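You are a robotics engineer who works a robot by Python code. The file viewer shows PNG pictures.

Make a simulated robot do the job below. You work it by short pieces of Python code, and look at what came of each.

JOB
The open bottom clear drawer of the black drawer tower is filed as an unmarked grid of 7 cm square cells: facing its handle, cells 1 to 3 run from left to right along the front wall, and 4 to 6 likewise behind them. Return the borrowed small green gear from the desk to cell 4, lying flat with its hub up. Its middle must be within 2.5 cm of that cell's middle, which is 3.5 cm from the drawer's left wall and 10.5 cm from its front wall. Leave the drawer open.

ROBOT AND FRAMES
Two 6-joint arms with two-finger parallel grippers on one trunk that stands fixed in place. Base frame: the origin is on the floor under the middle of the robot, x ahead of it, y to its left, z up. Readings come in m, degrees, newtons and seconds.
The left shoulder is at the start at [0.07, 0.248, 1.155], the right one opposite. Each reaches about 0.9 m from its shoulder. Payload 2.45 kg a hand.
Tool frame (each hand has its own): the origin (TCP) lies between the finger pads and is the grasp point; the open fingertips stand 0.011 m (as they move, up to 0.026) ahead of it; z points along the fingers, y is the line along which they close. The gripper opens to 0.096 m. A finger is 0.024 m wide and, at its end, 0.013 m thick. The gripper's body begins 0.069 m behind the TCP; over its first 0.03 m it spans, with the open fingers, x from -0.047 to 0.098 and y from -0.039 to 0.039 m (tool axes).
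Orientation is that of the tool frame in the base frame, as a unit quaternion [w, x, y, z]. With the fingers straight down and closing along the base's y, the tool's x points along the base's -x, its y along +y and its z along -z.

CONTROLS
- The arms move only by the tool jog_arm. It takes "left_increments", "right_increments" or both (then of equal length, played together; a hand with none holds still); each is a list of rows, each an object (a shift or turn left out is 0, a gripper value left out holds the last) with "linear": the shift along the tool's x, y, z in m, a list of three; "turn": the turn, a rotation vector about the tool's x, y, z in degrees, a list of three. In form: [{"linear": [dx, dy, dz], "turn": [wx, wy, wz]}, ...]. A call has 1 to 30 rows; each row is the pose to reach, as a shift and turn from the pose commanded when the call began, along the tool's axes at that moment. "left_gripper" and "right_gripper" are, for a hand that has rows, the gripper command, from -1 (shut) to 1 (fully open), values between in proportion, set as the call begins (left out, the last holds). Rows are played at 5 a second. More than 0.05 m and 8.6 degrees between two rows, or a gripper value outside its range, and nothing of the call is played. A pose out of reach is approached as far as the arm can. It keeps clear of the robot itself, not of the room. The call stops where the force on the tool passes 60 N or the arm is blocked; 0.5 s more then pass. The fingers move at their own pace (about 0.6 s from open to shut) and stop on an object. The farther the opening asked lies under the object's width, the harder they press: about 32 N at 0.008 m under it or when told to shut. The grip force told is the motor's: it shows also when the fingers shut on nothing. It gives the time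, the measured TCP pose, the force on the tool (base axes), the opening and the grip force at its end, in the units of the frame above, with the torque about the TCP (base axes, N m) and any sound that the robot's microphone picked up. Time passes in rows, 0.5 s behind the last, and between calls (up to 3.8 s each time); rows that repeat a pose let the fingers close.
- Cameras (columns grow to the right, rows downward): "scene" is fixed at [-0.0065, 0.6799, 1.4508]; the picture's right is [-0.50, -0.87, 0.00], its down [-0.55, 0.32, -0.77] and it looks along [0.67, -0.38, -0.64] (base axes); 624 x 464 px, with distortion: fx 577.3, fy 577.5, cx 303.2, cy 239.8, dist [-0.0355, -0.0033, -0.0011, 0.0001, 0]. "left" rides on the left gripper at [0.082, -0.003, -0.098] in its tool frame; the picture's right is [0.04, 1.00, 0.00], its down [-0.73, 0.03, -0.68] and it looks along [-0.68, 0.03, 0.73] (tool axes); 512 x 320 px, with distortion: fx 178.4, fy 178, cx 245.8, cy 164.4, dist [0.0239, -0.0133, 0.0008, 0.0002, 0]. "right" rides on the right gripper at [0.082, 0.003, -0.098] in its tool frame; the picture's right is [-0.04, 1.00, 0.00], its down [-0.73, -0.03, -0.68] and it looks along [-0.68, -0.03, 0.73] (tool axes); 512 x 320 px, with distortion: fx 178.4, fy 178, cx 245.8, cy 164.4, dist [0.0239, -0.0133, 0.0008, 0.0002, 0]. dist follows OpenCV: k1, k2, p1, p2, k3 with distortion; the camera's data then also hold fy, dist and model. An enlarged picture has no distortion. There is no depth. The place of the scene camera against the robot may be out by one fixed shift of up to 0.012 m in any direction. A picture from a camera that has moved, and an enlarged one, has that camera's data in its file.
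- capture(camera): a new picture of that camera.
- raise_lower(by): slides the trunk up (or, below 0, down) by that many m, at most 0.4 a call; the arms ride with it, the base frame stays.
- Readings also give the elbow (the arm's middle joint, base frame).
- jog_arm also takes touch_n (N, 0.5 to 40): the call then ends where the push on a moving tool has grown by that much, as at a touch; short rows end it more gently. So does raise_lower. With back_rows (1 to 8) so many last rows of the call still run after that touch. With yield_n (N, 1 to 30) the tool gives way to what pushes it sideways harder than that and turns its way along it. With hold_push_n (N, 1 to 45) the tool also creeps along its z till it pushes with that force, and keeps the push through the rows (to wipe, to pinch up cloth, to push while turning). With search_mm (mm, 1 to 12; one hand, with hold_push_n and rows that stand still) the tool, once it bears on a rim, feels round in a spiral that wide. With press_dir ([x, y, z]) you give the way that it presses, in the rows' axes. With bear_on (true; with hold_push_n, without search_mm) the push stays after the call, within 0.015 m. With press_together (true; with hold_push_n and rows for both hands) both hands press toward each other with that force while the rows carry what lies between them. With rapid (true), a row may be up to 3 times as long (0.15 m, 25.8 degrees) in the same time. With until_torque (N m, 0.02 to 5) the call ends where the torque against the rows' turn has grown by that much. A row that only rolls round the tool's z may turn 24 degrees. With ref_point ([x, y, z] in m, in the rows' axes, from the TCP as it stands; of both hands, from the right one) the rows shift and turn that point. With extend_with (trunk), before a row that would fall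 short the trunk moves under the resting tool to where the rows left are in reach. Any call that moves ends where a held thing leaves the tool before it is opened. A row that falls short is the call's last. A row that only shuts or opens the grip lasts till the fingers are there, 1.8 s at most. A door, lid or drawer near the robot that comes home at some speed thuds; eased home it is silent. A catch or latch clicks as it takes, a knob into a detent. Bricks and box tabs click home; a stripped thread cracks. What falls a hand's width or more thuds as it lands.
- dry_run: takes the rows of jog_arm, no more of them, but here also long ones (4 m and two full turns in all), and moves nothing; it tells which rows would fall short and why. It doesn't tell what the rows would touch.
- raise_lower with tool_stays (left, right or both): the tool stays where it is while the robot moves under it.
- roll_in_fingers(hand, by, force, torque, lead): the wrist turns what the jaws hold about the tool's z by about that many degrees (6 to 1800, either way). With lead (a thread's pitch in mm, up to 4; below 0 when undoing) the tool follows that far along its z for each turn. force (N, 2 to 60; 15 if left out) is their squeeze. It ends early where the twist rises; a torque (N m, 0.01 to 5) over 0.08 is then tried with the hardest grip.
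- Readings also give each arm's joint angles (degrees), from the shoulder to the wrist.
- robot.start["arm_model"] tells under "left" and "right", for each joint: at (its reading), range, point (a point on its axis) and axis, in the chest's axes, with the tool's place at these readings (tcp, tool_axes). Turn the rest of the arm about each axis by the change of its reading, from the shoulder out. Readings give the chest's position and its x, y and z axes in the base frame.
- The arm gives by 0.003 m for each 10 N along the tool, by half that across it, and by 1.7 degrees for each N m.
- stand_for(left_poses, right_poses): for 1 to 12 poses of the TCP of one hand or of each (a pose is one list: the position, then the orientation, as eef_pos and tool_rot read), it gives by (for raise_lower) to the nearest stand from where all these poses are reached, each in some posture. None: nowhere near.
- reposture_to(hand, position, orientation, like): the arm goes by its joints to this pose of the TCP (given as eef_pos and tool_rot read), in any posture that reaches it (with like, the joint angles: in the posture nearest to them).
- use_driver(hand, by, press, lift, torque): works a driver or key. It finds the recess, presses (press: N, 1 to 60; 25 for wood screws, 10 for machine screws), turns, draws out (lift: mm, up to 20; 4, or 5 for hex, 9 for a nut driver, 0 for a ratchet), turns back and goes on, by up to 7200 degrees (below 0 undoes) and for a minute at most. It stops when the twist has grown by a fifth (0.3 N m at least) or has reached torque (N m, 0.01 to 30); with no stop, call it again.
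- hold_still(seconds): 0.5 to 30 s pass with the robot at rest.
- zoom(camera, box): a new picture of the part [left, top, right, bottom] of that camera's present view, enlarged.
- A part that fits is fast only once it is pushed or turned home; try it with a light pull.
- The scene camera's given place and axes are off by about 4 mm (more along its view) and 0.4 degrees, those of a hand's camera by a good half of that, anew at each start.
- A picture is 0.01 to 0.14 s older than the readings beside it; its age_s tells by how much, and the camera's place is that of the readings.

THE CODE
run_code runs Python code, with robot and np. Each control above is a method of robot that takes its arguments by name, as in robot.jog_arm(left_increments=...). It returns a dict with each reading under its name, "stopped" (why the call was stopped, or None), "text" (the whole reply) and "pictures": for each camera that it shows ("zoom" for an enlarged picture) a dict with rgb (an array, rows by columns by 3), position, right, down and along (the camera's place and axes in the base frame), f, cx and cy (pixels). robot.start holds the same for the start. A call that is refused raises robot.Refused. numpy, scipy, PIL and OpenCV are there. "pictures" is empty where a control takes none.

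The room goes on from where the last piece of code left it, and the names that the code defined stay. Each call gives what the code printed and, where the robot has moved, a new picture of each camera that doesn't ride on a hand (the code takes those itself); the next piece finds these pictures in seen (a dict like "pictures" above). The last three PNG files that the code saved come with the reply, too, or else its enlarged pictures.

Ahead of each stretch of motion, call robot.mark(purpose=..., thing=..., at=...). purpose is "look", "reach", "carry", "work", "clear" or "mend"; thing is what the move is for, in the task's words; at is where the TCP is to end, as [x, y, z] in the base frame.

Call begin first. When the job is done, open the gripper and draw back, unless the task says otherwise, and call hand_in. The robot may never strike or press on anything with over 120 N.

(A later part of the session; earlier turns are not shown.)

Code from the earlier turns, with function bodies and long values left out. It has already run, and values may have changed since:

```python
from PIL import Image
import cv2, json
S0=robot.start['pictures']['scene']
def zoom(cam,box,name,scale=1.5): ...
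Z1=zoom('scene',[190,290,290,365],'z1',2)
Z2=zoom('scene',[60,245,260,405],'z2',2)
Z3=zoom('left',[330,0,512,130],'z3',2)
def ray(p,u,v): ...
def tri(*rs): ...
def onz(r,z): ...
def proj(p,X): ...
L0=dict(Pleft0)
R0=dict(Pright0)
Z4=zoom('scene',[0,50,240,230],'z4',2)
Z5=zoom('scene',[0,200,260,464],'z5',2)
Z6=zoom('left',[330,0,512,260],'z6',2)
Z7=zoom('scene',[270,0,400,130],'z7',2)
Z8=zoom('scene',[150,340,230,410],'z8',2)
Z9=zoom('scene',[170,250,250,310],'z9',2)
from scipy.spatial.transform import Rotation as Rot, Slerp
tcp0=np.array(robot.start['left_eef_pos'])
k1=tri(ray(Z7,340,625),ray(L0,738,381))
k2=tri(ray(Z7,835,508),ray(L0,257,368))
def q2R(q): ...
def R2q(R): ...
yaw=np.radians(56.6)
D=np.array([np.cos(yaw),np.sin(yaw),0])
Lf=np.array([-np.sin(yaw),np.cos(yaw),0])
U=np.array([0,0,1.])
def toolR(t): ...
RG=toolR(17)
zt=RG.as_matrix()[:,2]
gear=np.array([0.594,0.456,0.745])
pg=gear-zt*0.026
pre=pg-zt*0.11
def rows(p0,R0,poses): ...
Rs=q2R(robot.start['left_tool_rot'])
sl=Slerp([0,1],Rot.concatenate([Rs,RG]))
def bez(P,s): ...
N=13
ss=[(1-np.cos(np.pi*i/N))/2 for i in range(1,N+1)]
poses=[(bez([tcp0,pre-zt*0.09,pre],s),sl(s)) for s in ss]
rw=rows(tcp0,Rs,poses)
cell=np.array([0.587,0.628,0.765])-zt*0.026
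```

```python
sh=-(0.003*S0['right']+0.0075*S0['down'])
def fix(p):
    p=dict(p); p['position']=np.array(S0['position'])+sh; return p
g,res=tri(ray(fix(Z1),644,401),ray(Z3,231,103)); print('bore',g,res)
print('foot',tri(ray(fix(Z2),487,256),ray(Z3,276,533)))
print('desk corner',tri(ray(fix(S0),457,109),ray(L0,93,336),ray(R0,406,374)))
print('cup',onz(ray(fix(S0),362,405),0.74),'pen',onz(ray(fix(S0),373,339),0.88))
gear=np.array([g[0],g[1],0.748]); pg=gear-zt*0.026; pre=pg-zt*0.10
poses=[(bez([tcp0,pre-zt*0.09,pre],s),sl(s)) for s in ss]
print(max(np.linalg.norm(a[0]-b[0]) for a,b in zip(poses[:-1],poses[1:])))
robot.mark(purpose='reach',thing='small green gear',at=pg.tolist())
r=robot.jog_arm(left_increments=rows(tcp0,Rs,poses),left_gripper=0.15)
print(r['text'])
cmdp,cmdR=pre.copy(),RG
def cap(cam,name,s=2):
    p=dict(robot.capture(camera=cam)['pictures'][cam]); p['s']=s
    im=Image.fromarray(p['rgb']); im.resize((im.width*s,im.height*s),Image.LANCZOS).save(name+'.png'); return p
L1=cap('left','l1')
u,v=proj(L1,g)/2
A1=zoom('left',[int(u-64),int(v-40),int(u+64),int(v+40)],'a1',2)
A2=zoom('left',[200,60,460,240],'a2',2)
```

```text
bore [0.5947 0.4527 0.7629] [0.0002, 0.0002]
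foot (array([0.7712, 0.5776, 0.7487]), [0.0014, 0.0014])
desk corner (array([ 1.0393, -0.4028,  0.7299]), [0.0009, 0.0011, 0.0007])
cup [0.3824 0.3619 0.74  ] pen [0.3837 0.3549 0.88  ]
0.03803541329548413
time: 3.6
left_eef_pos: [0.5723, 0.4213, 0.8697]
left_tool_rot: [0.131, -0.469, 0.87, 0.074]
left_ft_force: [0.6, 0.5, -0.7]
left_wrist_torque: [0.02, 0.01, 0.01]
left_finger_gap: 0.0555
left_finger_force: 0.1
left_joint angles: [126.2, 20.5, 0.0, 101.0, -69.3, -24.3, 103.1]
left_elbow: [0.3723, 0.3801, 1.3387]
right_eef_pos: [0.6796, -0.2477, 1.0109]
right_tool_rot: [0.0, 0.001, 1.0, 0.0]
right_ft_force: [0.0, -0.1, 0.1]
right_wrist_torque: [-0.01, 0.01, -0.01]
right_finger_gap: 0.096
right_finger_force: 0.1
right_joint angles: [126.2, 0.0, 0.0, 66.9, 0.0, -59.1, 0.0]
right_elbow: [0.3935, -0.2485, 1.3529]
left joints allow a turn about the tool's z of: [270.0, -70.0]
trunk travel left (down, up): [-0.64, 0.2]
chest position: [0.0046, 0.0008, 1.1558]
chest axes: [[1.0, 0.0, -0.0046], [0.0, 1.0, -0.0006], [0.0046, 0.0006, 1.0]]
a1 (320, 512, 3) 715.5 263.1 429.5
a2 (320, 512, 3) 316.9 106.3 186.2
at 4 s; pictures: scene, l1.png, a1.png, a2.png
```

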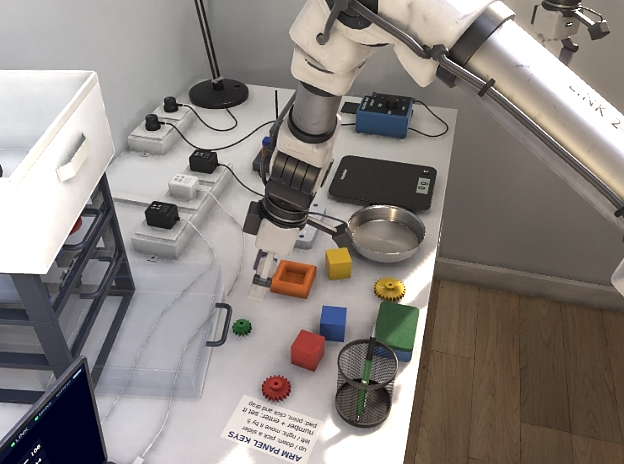

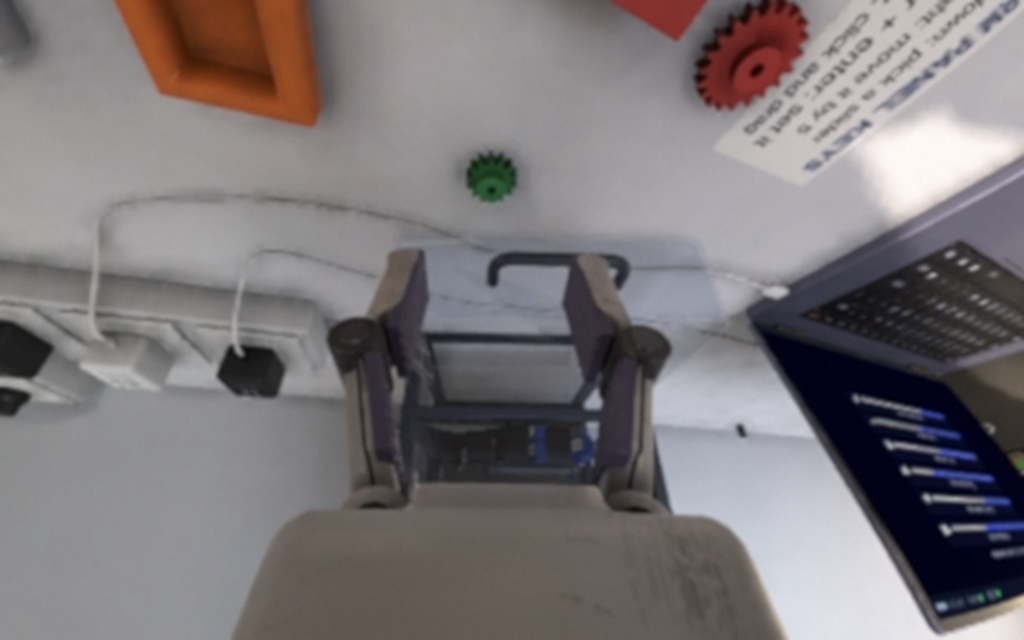

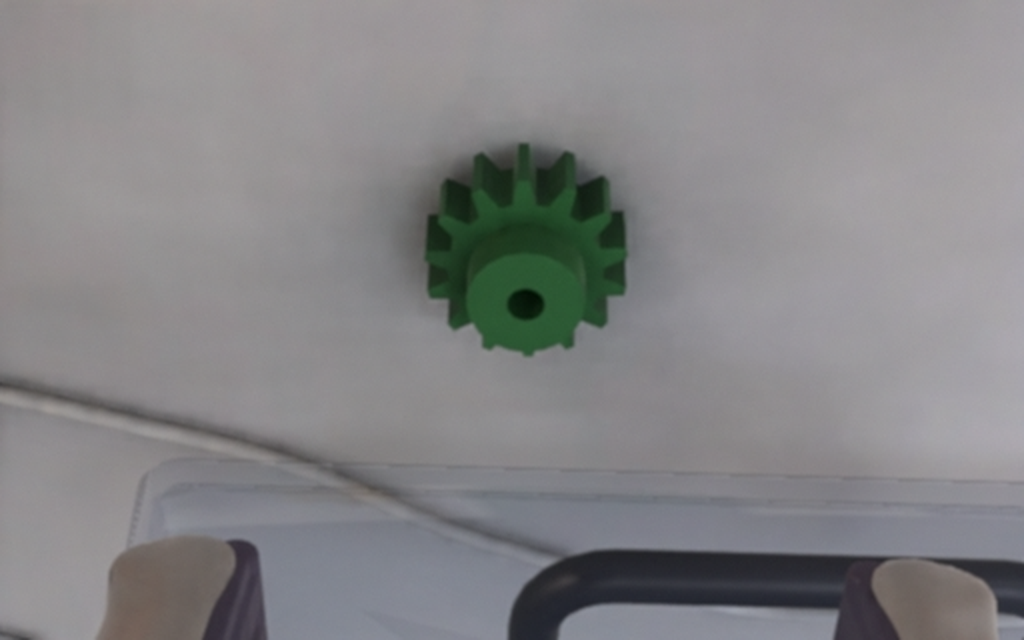

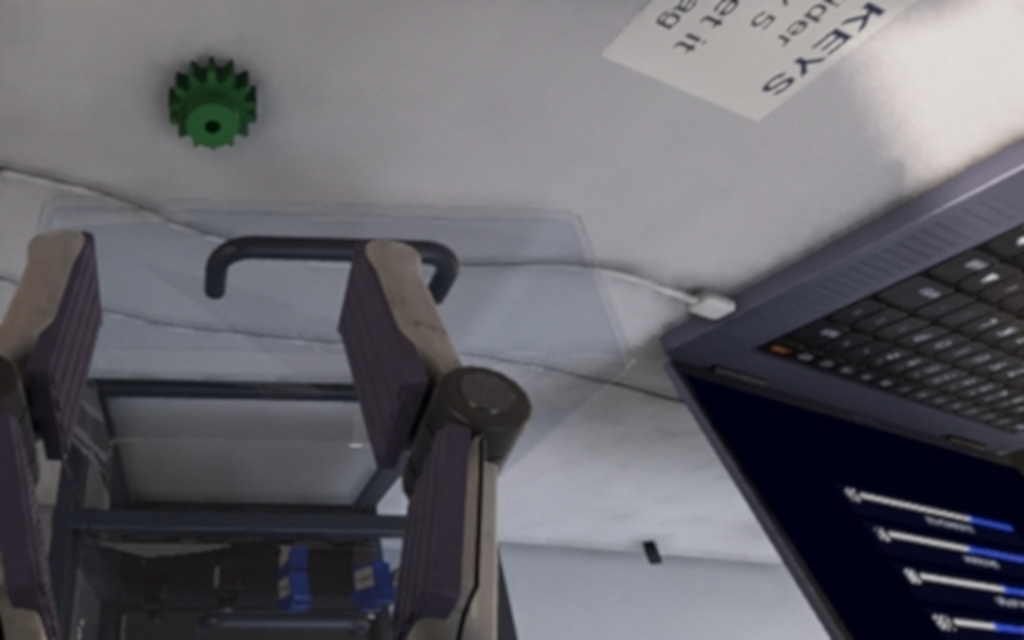

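```python
print('bore 3',tri(ray(fix(Z1),644,401),ray(Z3,231,103),ray(A1,525,304)))
print('bore hand only',tri(ray(Z3,231,103),ray(A1,525,304)))
print('bore s+A1',tri(ray(fix(Z1),644,401),ray(A1,525,304)))
print('paper1',tri(ray(fix(Z5),931,667),ray(A2,603,55)))
print('paper2',tri(ray(fix(Z5),848,812),ray(A2,757,121)))
print('handle root',tri(ray(fix(Z1),331,186),ray(Z3,347,177),ray(A2,215,291)))
print('near top corner',tri(ray(fix(Z8),680,400),ray(A2,630,362)))
print('near bot corner',tri(ray(fix(Z8),752,780),ray(A2,575,212)))
print('laptop top',tri(ray(fix(Z5),378,537),ray(L1,937,628)))
tcp1=np.array(r['left_eef_pos']); R1=q2R(r['left_tool_rot'])
B1=zoom('scene',[215,190,375,340],'b1',2)
for sy in (-1,1):
  for sx in (-1,1):
    for dz in (0.02,0.026):
        X=tcp1+R1.apply([sx*0.012,sy*0.0277,dz]); print(sx,sy,dz,proj(fix(B1),X),proj(A1,X),proj(A2,X))
A3=zoom('left',[150,110,350,260],'a3',2)
```

```text
bore 3 (array([0.5941, 0.4526, 0.7618]), [0.0014, 0.0007, 0.002])
bore hand only (array([0.5947, 0.4561, 0.7553]), [0.0004, 0.0004])
bore s+A1 (array([0.5936, 0.4523, 0.762 ]), [0.0017, 0.0017])
paper1 (array([0.4769, 0.5033, 0.7479]), [0.002, 0.002])
paper2 (array([0.4314, 0.561 , 0.7471]), [0.0024, 0.0024])
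handle root (array([0.6128, 0.4854, 0.8021]), [0.0016, 0.0008, 0.0022])
near top corner (array([0.4924, 0.5656, 0.826 ]), [0.0013, 0.0013])
near bot corner (array([0.4929, 0.5649, 0.7574]), [0.0023, 0.0023])
laptop top (array([0.4354, 0.6874, 0.9879]), [0.0038, 0.0038])
b1 (458, 624, 3) 1761.1 337.0 151.9
-1 -1 0.02 [371.5396 493.0401] [261.4324 739.5037] [ 95.6111 319.7528]
-1 -1 0.026 [365.7549 509.5052] [269.0731 705.136 ] [ 98.9952 304.5311]
1 -1 0.02 [463.0304 517.6266] [239.3599 535.1885] [ 85.8351 229.2601]
1 -1 0.026 [456.8895 533.9266] [248.6114 503.3219] [ 89.9326 215.1462]
-1 1 0.02 [342.301  648.2719] [789.1838 756.2479] [329.3559 327.1689]
-1 1 0.026 [336.3522 664.8904] [781.7432 721.7299] [326.0604 311.8807]
1 1 0.02 [438.5271 673.4679] [831.0266 556.1876] [347.8884 238.5608]
1 1 0.026 [432.1841 689.9096] [821.3877 523.9915] [343.6193 224.3009]
a3 (320, 512, 3) 381.7 247.2 116.3
at 4 s; pictures: b1.png, a3.png
```

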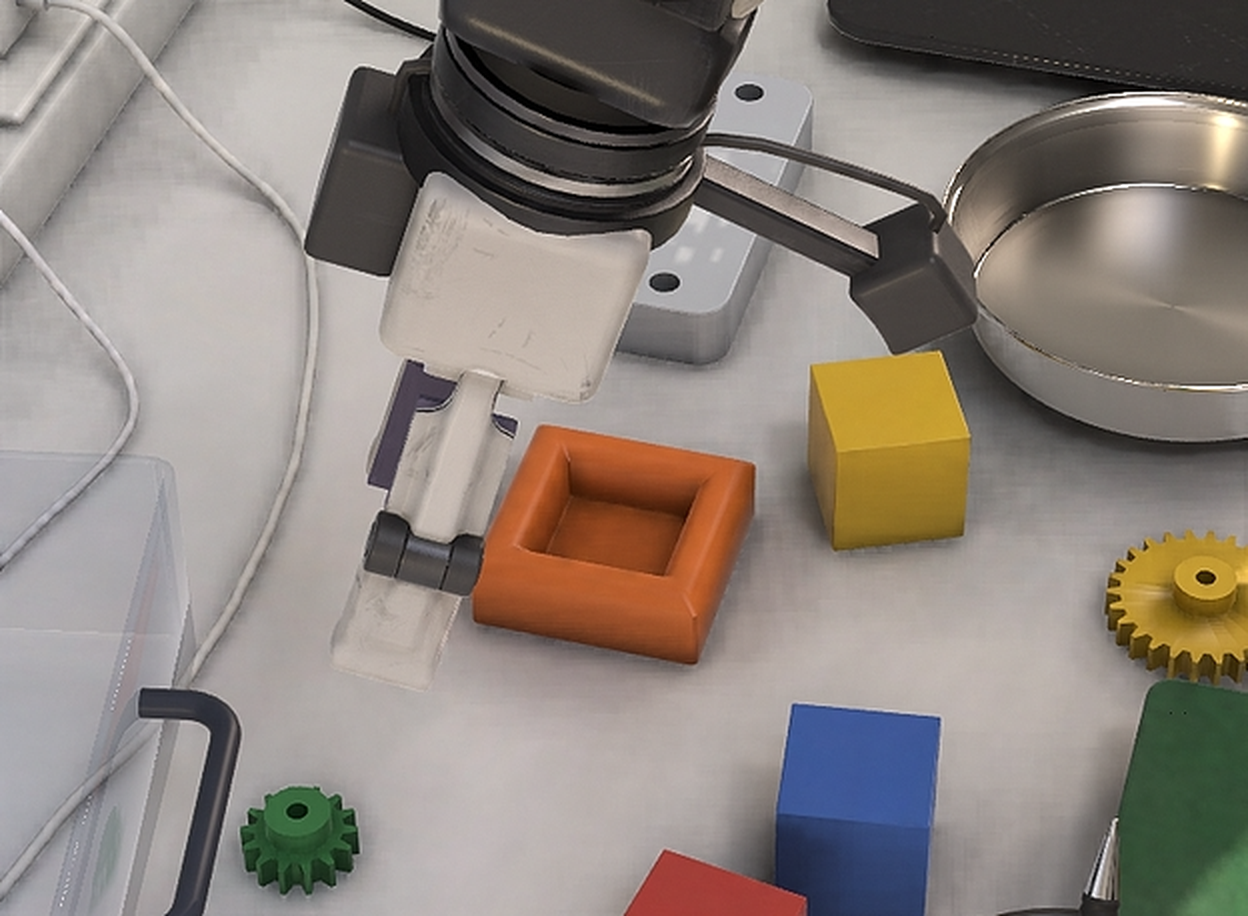

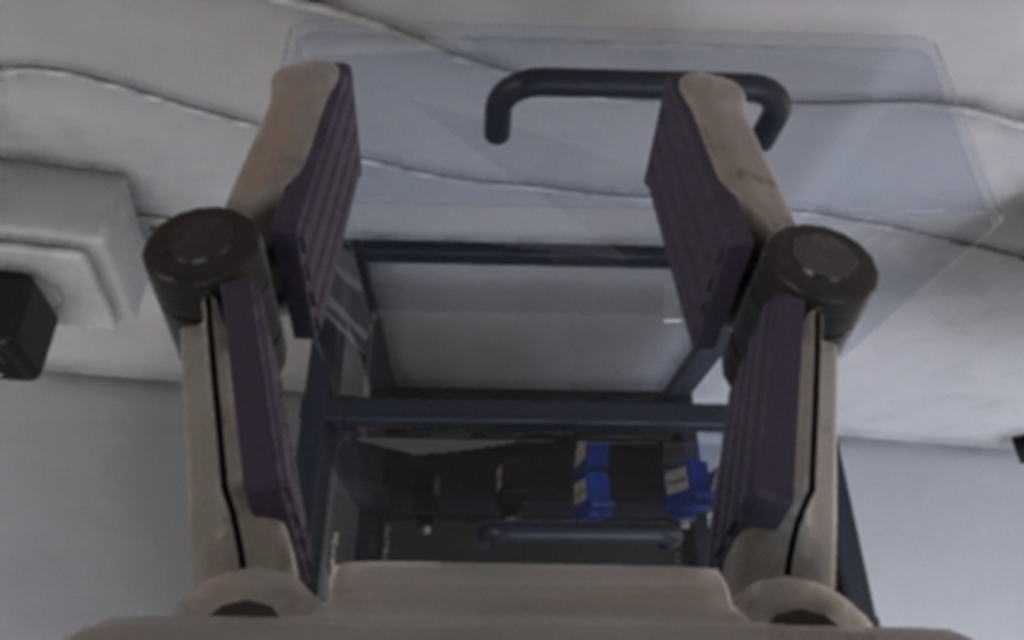

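```python
from scipy.optimize import least_squares
def adj(p,e):
    p=dict(p); M=np.c_[p['right'],p['down'],p['along']]
    p['position']=np.array(p['position'])+M@e[:3]
    M2=M@Rot.from_rotvec(e[3:6]).as_matrix()
    p['right'],p['down'],p['along']=M2.T; return p
feats={
'bore':[('s',Z1,644,401,2),('l',Z3,231,103,2),('l',A1,525,304,2)],
'paper1':[('s',Z5,931,667,2),('l',A2,603,55,2)],
'paper2':[('s',Z5,848,812,2),('l',A2,757,121,2)],
'hroot':[('s',Z1,331,186,5),('l',Z3,347,177,4),('l',A3,497,133,4)],
'foot':[('s',Z2,487,256,4),('l',Z3,276,533,3)],
'box':[('s',Z4,603,524,4),('l',Z6,790,488,2)],
'screw':[('s',Z2,591,72,3),('l',Z3,131,627,3)],
'rh1':[('s',B1,664,282,2),('l',Z6,272,242,1.5)],
'rh2':[('s',B1,748,92,2),('l',Z6,199,311,1.5),('r',R0,900,245,2)],
'dc':[('s',S0,457,109,1.5),('l',L0,93,336,3),('r',R0,406,374,3)],
'red':[('s',Z5,1040,628,2),('l',L1,757,71,2)],
}
known=[('s',Z7,715,672,6,tcp0+[0.012,-0.048,-0.011]),('s',Z7,778,717,6,tcp0+[-0.012,-0.048,-0.011]),('s',Z7,394,820,6,tcp0+[-0.012,0.048,-0.011])]
tips=[('l',A1,256,543,6,(1,-1)),('l',A1,850,562,6,(1,1)),('l',A3,361,170,4,(-1,-1)),('l',A3,645,180,4,(-1,1))]
tipsL0=[('l',L0,362,270,3,tcp0+[-0.012,-0.048,-0.011]),('l',L0,637,279,3,tcp0+[-0.012,0.048,-0.011]),('l',L0,371,318,3,tcp0+[0.012,-0.048,-0.011]),('l',L0,618,325,3,tcp0+[0.012,0.048,-0.011])]
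names=list(feats)
X0=np.concatenate([tri(*[ray(o[1],o[2],o[3]) for o in feats[n]])[0] for n in names])
def resf(x):
    E={'s':x[:6],'l':x[6:12],'r':x[12:18]}; dz=x[18]; X=x[19:].reshape(-1,3); out=[]
    for n,Xi in zip(names,X):
        for c,p,u,v,s in feats[n]: out+=list((proj(adj(p,E[c]),Xi)-[u,v])/s)
    for c,p,u,v,s,Xi in known+tipsL0: out+=list((proj(adj(p,E[c]),Xi)-[u,v])/s)
    for c,p,u,v,s,(sx,sy) in tips: out+=list((proj(adj(p,E[c]),tcp1+R1.apply([sx*.012,sy*.0277,dz]))-[u,v])/s)
    out+=list(x[:3]/0.007)+list(x[3:6]/0.006)+list(x[6:9]/0.002)+list(x[9:12]/0.004)+list(x[12:15]/0.002)+list(x[15:18]/0.004)+[(dz-0.023)/0.0015]
    out+=[(X[1,2]-X[2,2])/0.0005,(X[1,2]-X[4,2])/0.002]
    return np.array(out)
sol=least_squares(resf,np.r_[np.zeros(18),0.023,X0],x_scale=0.003)
x=sol.x; cov=np.linalg.inv(sol.jac.T@sol.jac); sd=np.sqrt(np.diag(cov))
print(sol.cost,len(sol.fun),x[:19]); Es,El=x[:6],x[6:12]
for n,Xi,s in zip(names,x[19:].reshape(-1,3),sd[19:].reshape(-1,3)): print(n,Xi,s)
S=lambda p:adj(p,Es); H=lambda p:adj(p,El)
print('near top corner',tri(ray(S(Z8),680,400),ray(H(A3),1002,219)))
print('near bot corner',tri(ray(S(Z8),752,780),ray(H(A3),932,40)))
print('far top corner',tri(ray(S(Z9),785,238),ray(H(Z3),218,358)))
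print('far bot corner',tri(ray(H(A3),294,28),ray(H(Z3),142,322)))
# knuckle outer edge in tool frame
for u,v in [(144,255),(877,275)]:
    o,d=ray(H(A3),u,v); o=R1.inv().apply(o-tcp1); d=R1.inv().apply(d); print('knuckle',o+d*(0.012-o[0])/d[0])
```

```text
8.207665716365096 95 [-0.0005 -0.0046 -0.0068  0.0009 -0.0016 -0.004  -0.0016 -0.0015  0.002
  0.0006 -0.0007 -0.0007  0.     -0.0003  0.      0.0005  0.0001 -0.0005
  0.0215]
bore [0.5948 0.4524 0.7575] [0.0007 0.0013 0.0017]
paper1 [0.477  0.5041 0.7422] [0.0007 0.0018 0.0015]
paper2 [0.4308 0.5622 0.742 ] [0.0009 0.0021 0.0015]
hroot [0.6138 0.4852 0.798 ] [0.0011 0.0015 0.0016]
foot [0.7728 0.5787 0.7419] [0.0022 0.0022 0.002 ]
box [0.7742 0.5581 1.0161] [0.0019 0.0018 0.0012]
screw [0.8387 0.5227 0.7426] [0.0028 0.0019 0.0026]
rh1 [0.7359 0.2604 0.7624] [0.002  0.0012 0.0025]
rh2 [0.8116 0.1852 0.761 ] [0.0021 0.0014 0.0023]
dc [ 1.038  -0.4019  0.7311] [0.0083 0.0078 0.0069]
red [0.4616 0.4585 0.7577] [0.0008 0.0016 0.0018]
near top corner (array([0.4919, 0.5667, 0.822 ]), [0.0002, 0.0002])
near bot corner (array([0.4929, 0.5662, 0.7526]), [0.0003, 0.0003])
far top corner (array([0.6695, 0.451 , 0.8237]), [0.0002, 0.0002])
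far bot corner (array([0.6709, 0.4512, 0.7543]), [0.0003, 0.0003])
knuckle [ 0.012  -0.0467 -0.0272]
knuckle [ 0.012   0.0468 -0.027 ]
at 4 s; pictures: none, as the robot has not moved
```

```python
gear=np.array([0.5948,0.4524,0.7415])
pg=gear+D*0.002+U*0.0045-zt*0.0252
print(pg)
def ease(n): return [(1-np.cos(np.pi*i/n))/2 for i in range(1,n+1)]
def go(pts,**k):
    global cmdp
    r=robot.jog_arm(left_increments=rows(cmdp,cmdR,[(p,cmdR) for p in pts]),**k)
    cmdp=np.array(pts[-1]) if not r['stopped'] else np.array(r['left_eef_pos'])
    print('stopped',r['stopped'],'cmd',cmdp); print('\n'.join(l for l in r['text'].split('\n') if not l.startswith(('right','chest','trunk'))))
    return r
tgt=pg+U*0.001
r=go([cmdp+(tgt-cmdp)*s for s in ease(8)],left_gripper=-0.08)
A4=zoom('left',[186,85,314,165],'a4',2)
B2=zoom('scene',[200,270,300,345],'b2',2)
print(proj(H(A4),gear+U*0.016),proj(S(B2),gear+U*0.016))
```

```text
[0.5918 0.4479 0.7701]
stopped None cmd [0.5918 0.4479 0.7711]
time: 5.6
left_eef_pos: [0.5888, 0.448, 0.771]
left_tool_rot: [0.129, -0.469, 0.871, 0.073]
left_ft_force: [-0.2, 0.2, 0.4]
left_wrist_torque: [-0.01, 0.01, -0.02]
left_finger_gap: 0.0444
left_finger_force: 0.1
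left_joint angles: [110.7, 21.0, 0.0, 88.6, -70.1, -18.5, 103.0]
left_elbow: [0.4093, 0.3843, 1.2486]
left joints allow a turn about the tool's z of: [270.0, -70.0]
a4 (320, 512, 3) 714.3 239.3 317.3
b2 (458, 624, 3) 3514.3 636.7 -184.0
[478.8771 496.3524] [521.2967 645.2405]
at 6 s; pictures: scene, a4.png, b2.png
```

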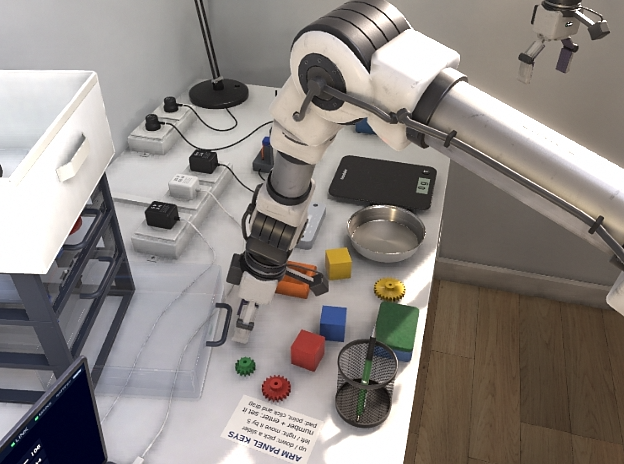

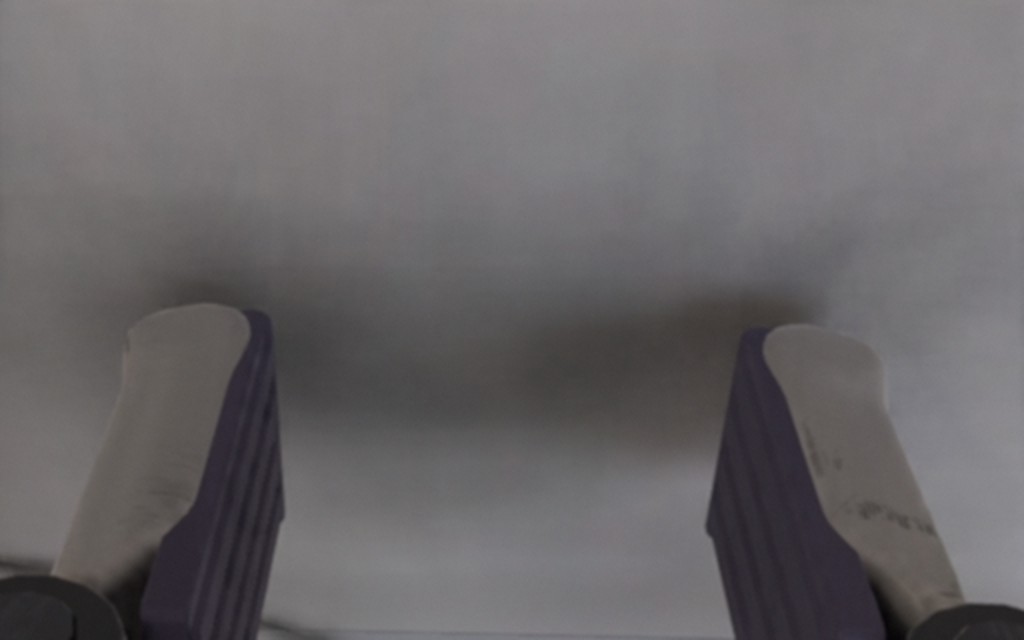

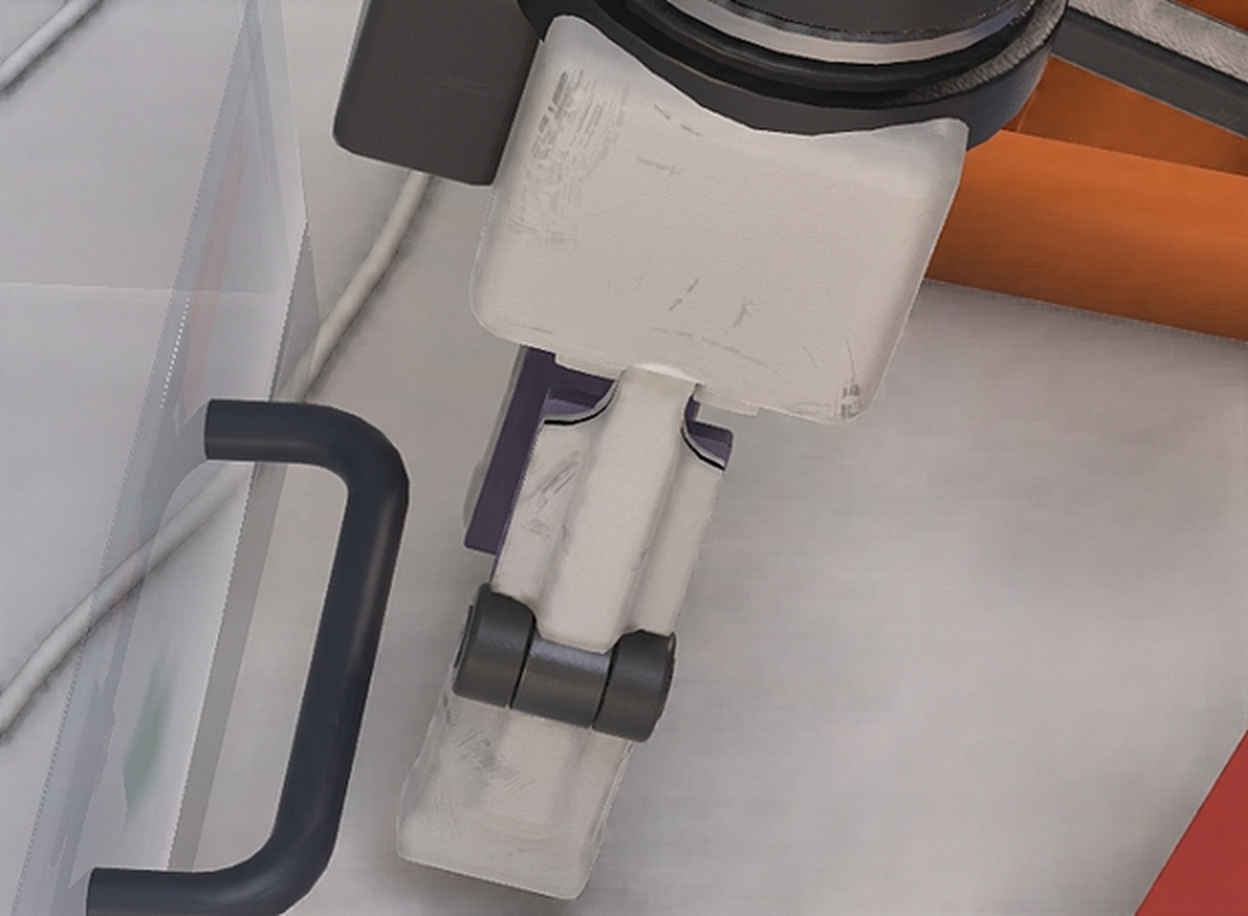

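```python
L2=cap('left','l2')
B3=zoom('scene',[195,330,305,410],'b3',2)
gn=onz(ray(S(S0),245,363),0.7575); print(gn)
u,v=proj(H(L2),gn)/2; print(u,v)
A5=zoom('left',[int(u-80),max(0,int(v-50)),min(512,int(u+80)),int(v+50)],'a5',2)
```

```text
b3 (458, 624, 3) 3259.7 613.9 -508.9
[0.5179 0.4823 0.7575]
362.3156529655467 136.08650424793643
a5 (320, 512, 3) 571.9 -113.8 250.7
at 6 s; pictures: l2.png, b3.png, a5.png
```

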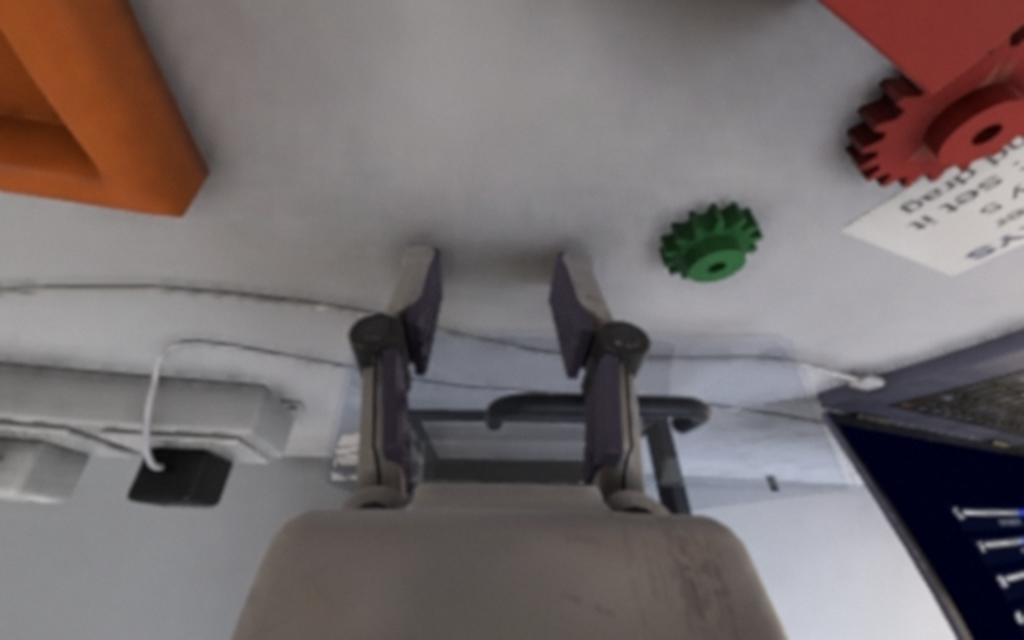

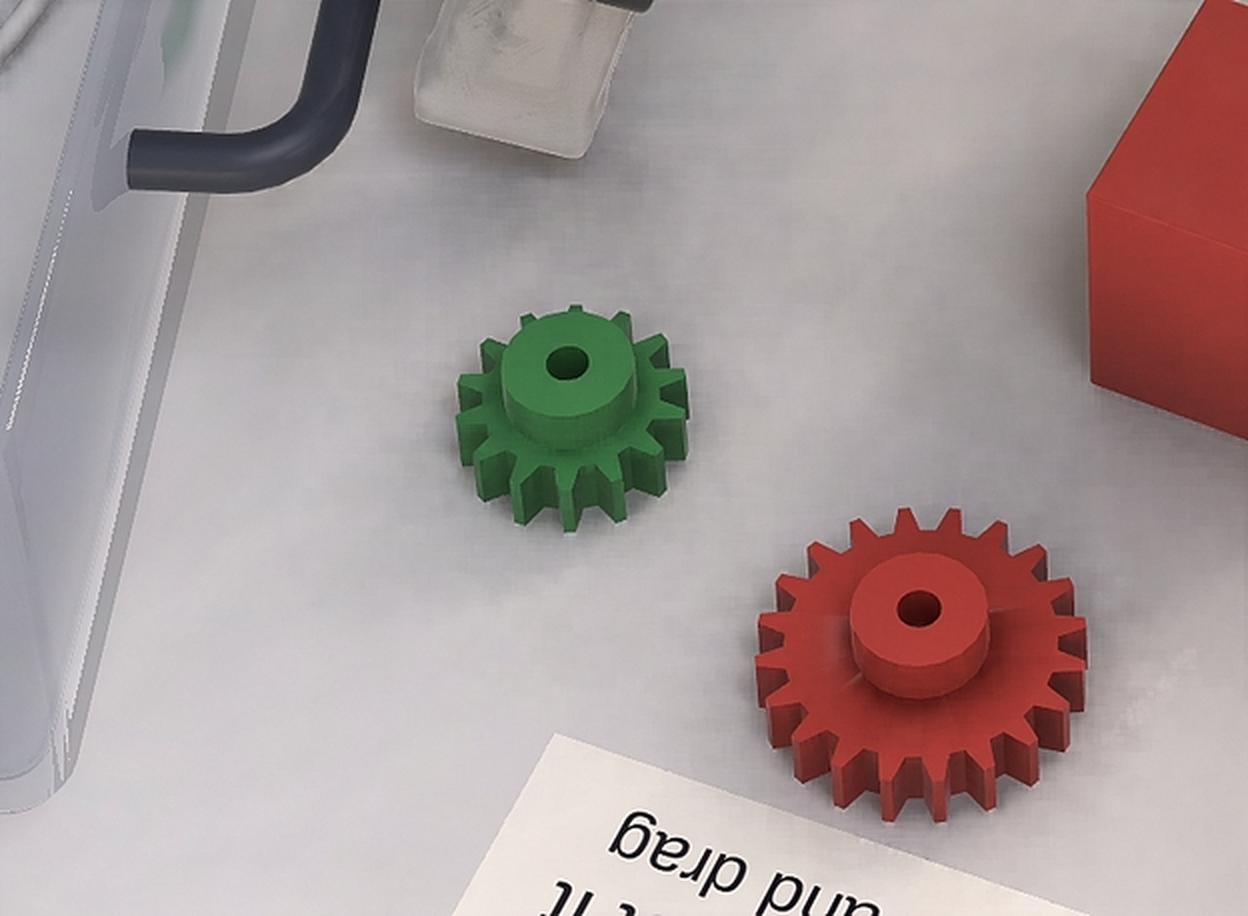

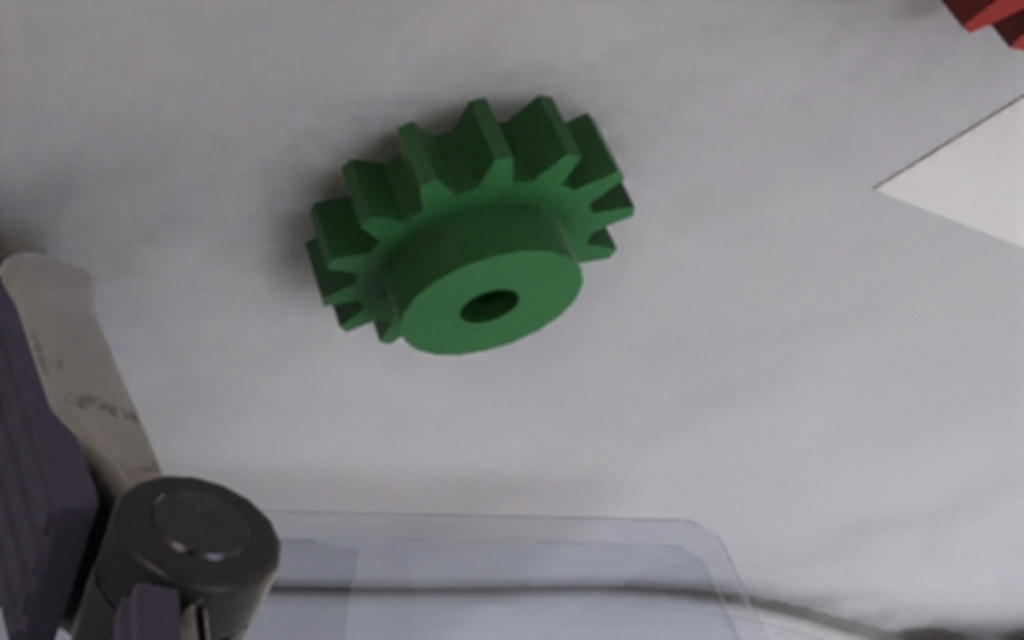

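```python
gb,res=tri(ray(S(B3),567,363),ray(H(A5),489,306)); print('bore',gb,res)
print('paper',tri(ray(S(B3),555,734),ray(H(A5),874,188)))
print('red',tri(ray(S(B3),919,608),ray(H(L2),988,134)))
tcp2=np.array(r['left_eef_pos']); R2=q2R(r['left_tool_rot'])
for (u,v,sx,sy) in [(270,312,1,-1),(744,330,1,1),(285,516,-1,-1),(705,528,-1,1)]:
    o,d=ray(H(A4),u,v); o=R2.inv().apply(o-tcp2); d=R2.inv().apply(d); print('tip',o+d*(sx*0.012-o[0])/d[0])
print('far finger corner',tri(ray(S(B2),465,546),ray(H(A4),285,516)), tcp2+R2.apply([-0.012,-0.0222,0.0235]))
B4=zoom('scene',[280,260,430,435],'b4',2)
pg2=np.array([gb[0],gb[1],0.7415])+D*0.002+U*0.0045-zt*0.0252
for q in ([0.088,0,-0.088],[0.106,0.013,-0.105],[0.106,-0.013,-0.105]):
    X=pg2+RG.apply(q); print(X,proj(S(B4),X), 'now',proj(S(B4),tcp2+R2.apply(q)))
print('cup base',onz(ray(S(S0),362,405),0.742),'cup top',[onz(ray(S(S0),367,364),z) for z in (0.83,0.84,0.85)], onz(ray(S(S0),367,338),0.84))
print('red cube',onz(ray(S(S0),308,343),0.782))
```

```text
bore [0.5202 0.4811 0.7564] [0.0008, 0.0008]
paper (array([0.4781, 0.5036, 0.7406]), [0.0007, 0.0007])
red (array([0.4618, 0.4581, 0.7564]), [0.0006, 0.0006])
tip [ 0.012  -0.0228  0.0228]
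tip [0.012  0.0217 0.0227]
tip [-0.012  -0.0227  0.0227]
tip [-0.012   0.0216  0.023 ]
far finger corner (array([0.6177, 0.4503, 0.7535]), [0.0006, 0.0006]) [0.6173 0.4512 0.7519]
b4 (458, 624, 3) 1500.9 176.4 -52.7
[0.4568 0.3848 0.8285] [450.2836 388.0486] now [408.4105 187.3705]
[0.4337 0.3735 0.8395] [531.6116 401.8315] now [483.4406 195.6532]
[0.4554 0.3592 0.8395] [533.511  329.7349] now [486.2018 133.3748]
cup base [0.3763 0.3628 0.742 ] cup top [array([0.3801, 0.3593, 0.83  ]), array([0.3739, 0.3644, 0.84  ]), array([0.3678, 0.3695, 0.85  ])] [0.4116 0.3386 0.84  ]
red cube [0.4869 0.3899 0.782 ]
at 6 s; pictures: b4.png
```

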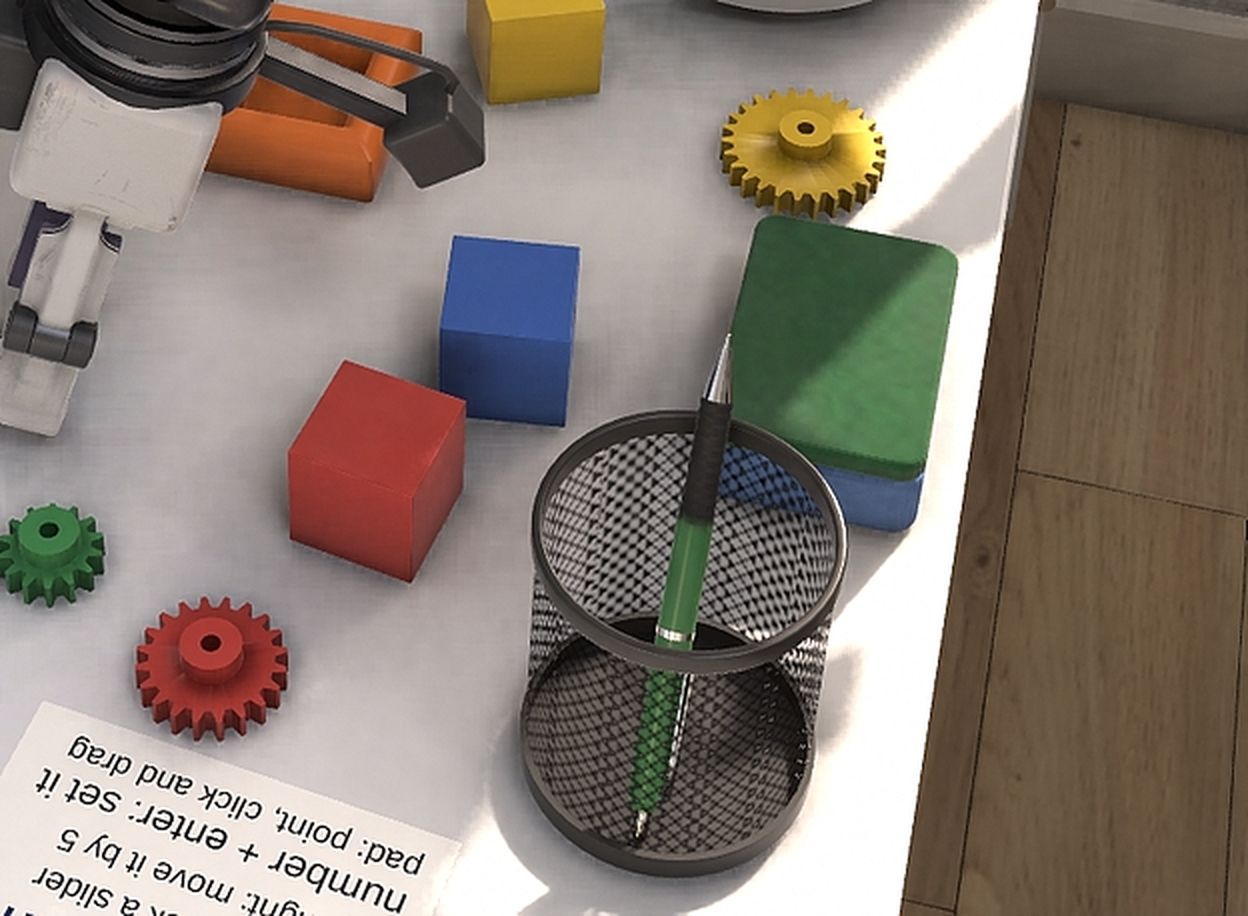

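```python
gear=np.array([gb[0],gb[1],0.741])
pg=gear+D*0.002+U*0.0045-zt*0.0245
off=np.array([0.002,0,0])
tgt=pg+off+U*0.001
robot.mark(purpose='mend',thing='small green gear',at=pg.tolist())
P=[cmdp,cmdp+U*0.045,(cmdp+tgt*3)/4+U*0.05,tgt+U*0.04,tgt+U*0.02,tgt]
pts=[bez(P,s) for s in ease(12)]
print(np.array(pts)-tgt)
r=go(pts)
A6=zoom('left',[186,85,314,165],'a6',2)
B5=zoom('scene',[200,300,400,420],'b5',2)
print(pg,proj(H(A6),gb))
```

```text
[[ 0.0723 -0.0288  0.0049]
 [ 0.0703 -0.028   0.0145]
 [ 0.0634 -0.0252  0.0261]
 [ 0.0506 -0.0201  0.0356]
 [ 0.0344 -0.0137  0.04  ]
 [ 0.0192 -0.0077  0.0386]
 [ 0.0085 -0.0034  0.0324]
 [ 0.0027 -0.0011  0.0236]
 [ 0.0006 -0.0002  0.0143]
 [ 0.0001 -0.      0.0067]
 [ 0.     -0.      0.0017]
 [ 0.      0.      0.    ]]
stopped None cmd [0.5194 0.4768 0.7699]
time: 8.3
left_eef_pos: [0.5167, 0.4777, 0.7716]
left_tool_rot: [0.131, -0.468, 0.871, 0.071]
left_ft_force: [0.2, -0.1, -0.4]
left_wrist_torque: [-0.01, 0.01, 0.02]
left_finger_gap: 0.0444
left_finger_force: 0.1
left_joint angles: [115.4, 31.5, 0.0, 102.2, -106.8, -21.2, 130.9]
left_elbow: [0.3722, 0.4463, 1.2653]
left joints allow a turn about the tool's z of: [300.0, -40.0]
a6 (320, 512, 3) 714.3 239.3 317.3
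b5 (458, 624, 3) 1791.8 321.8 -145.5
[0.5174 0.4768 0.7689] [488.862  476.9797]
at 8 s; pictures: scene, a6.png, b5.png
```

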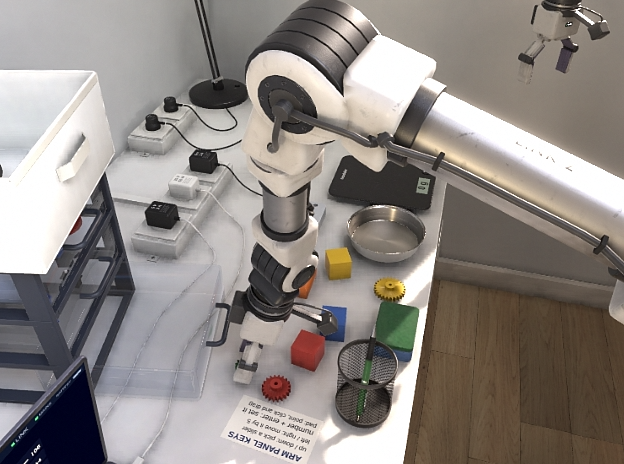

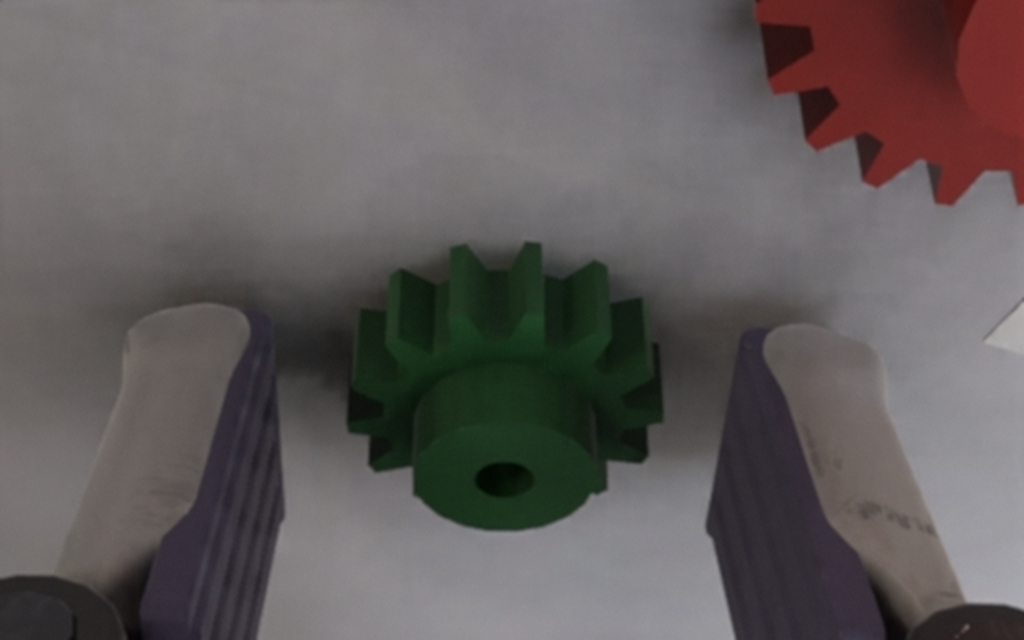

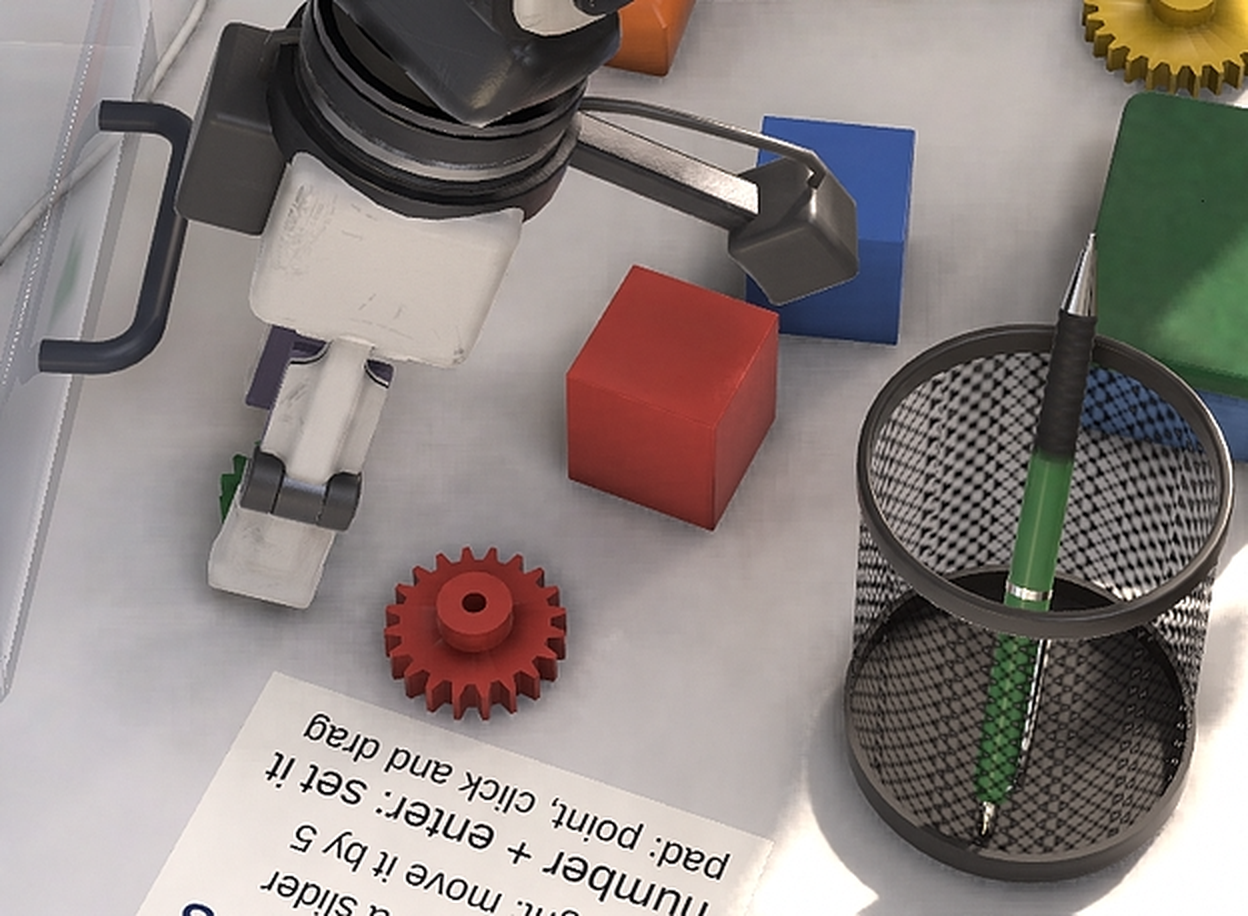

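```python
robot.mark(purpose='reach',thing='small green gear',at=pg.tolist())
r=go([cmdp-U*0.0027+Lf*0.0005])
r=go([cmdp],left_gripper=-0.5)
A7=zoom('left',[186,85,314,165],'a7',2)
```

```text
stopped None cmd [0.519  0.477  0.7672]
time: 8.7
left_eef_pos: [0.516, 0.4766, 0.767]
left_tool_rot: [0.131, -0.468, 0.871, 0.071]
left_ft_force: [-0.7, -0.1, 0.1]
left_wrist_torque: [0.03, 0.03, 0.02]
left_finger_gap: 0.0444
left_finger_force: 0.2
left_joint angles: [114.9, 31.4, 0.0, 102.0, -107.6, -21.0, 131.8]
left_elbow: [0.3743, 0.4444, 1.2627]
left joints allow a turn about the tool's z of: [300.0, -40.0]
stopped None cmd [0.519  0.477  0.7672]
time: 9.9
left_eef_pos: [0.5162, 0.478, 0.7683]
left_tool_rot: [0.129, -0.469, 0.871, 0.07]
left_ft_force: [0.4, 0.2, 0.4]
left_mean force: [0.04, -0.45, 0.6]
left_wrist_torque: [-0.05, -0.02, 0.0]
left_finger_gap: 0.0313
left_finger_force: 24.8
left_joint angles: [115.0, 31.5, 0.0, 101.8, -106.6, -20.8, 130.6]
left_elbow: [0.3733, 0.4423, 1.2632]
left joints allow a turn about the tool's z of: [300.0, -40.0]
a7 (320, 512, 3) 714.3 239.3 317.3
at 10 s; pictures: scene, a7.png
```

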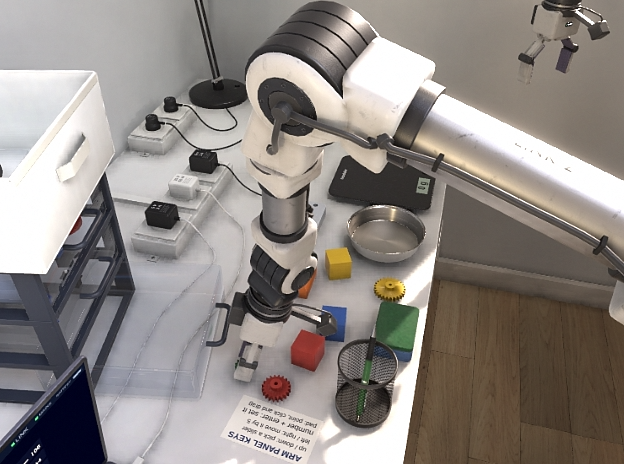

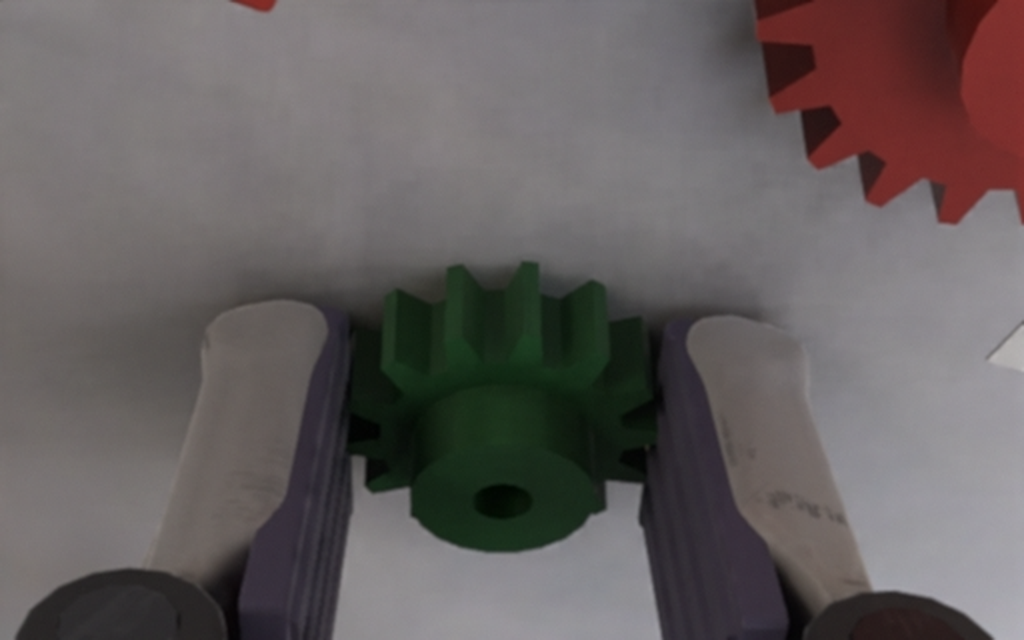

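```python
tcpg=np.array(r['left_eef_pos']); Rg=q2R(r['left_tool_rot'])
gnow=onz(ray(H(A7),503,501),0.757); rel=gnow-tcpg; print('gear top rel',rel,gnow)
zr=0.8228
a=onz(ray(S(Z8),0,365),zr); b=onz(ray(S(Z8),590,392),zr)
c=onz(ray(S(Z8),681,350),zr); e=onz(ray(S(Z9),768,280),zr)
f1=onz(ray(S(Z9),0,212),zr); f2=onz(ray(S(Z9),720,240),zr)
print('left wall dir',np.degrees(np.arctan2(*(a-b)[1::-1])),'front',np.degrees(np.arctan2(*(c-e)[1::-1]))-90)
print('left lat',a@Lf,b@Lf,'right lat',f1@Lf,f2@Lf,'front depth',c@D,e@D)
lw=(a@Lf+b@Lf)/2; fw=c@D
mid=Lf*(lw-0.035)+D*(fw+0.105); print('cell 4 middle',mid)
aim=Lf*(lw-0.044)+D*(fw+0.104)
place=aim-rel; place[2]=tcpg[2]+0.015
hover=place-zt*0.092+off
P=[cmdp,cmdp+U*0.10,cmdp+U*0.145,cmdp+U*0.135+D*0.01,hover+U*0.02-D*0.02,hover]
pts=[bez(P,s) for s in ease(14)]
print(np.array([[p@D-fw,lw-p@Lf,p[2]-0.0275-zr] for p in pts]))
print(place,robot.dry_run(left_increments=rows(cmdp,cmdR,[(p,cmdR) for p in pts+[place]]))['text'])
```

```text
gear top rel [ 0.0018  0.0047 -0.0113] [0.518  0.4827 0.757 ]
left wall dir 57.26524875026719 front 56.87240748538969
left lat -0.09758060358763143 -0.09831008213372713 right lat -0.30992336969909023 -0.3107604388413084 front depth 0.7447736203547783 0.7457265350618061
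cell 4 middle [0.5788 0.6362 0.    ]
[[-0.0609  0.0727 -0.0769]
 [-0.0608  0.0727 -0.0597]
 [-0.0607  0.0727 -0.035 ]
 [-0.0598  0.0726 -0.0081]
 [-0.0568  0.0721  0.0159]
 [-0.0495  0.0707  0.0333]
 [-0.0357  0.0678  0.0427]
 [-0.015   0.0634  0.0449]
 [ 0.0102  0.0581  0.0421]
 [ 0.035   0.0529  0.0368]
 [ 0.0545  0.0492  0.0309]
 [ 0.0665  0.0473  0.0257]
 [ 0.0719  0.0467  0.0222]
 [ 0.0733  0.0467  0.021 ]]
[0.5839 0.6258 0.7833] every row is in reach
at 10 s; pictures: scene
```

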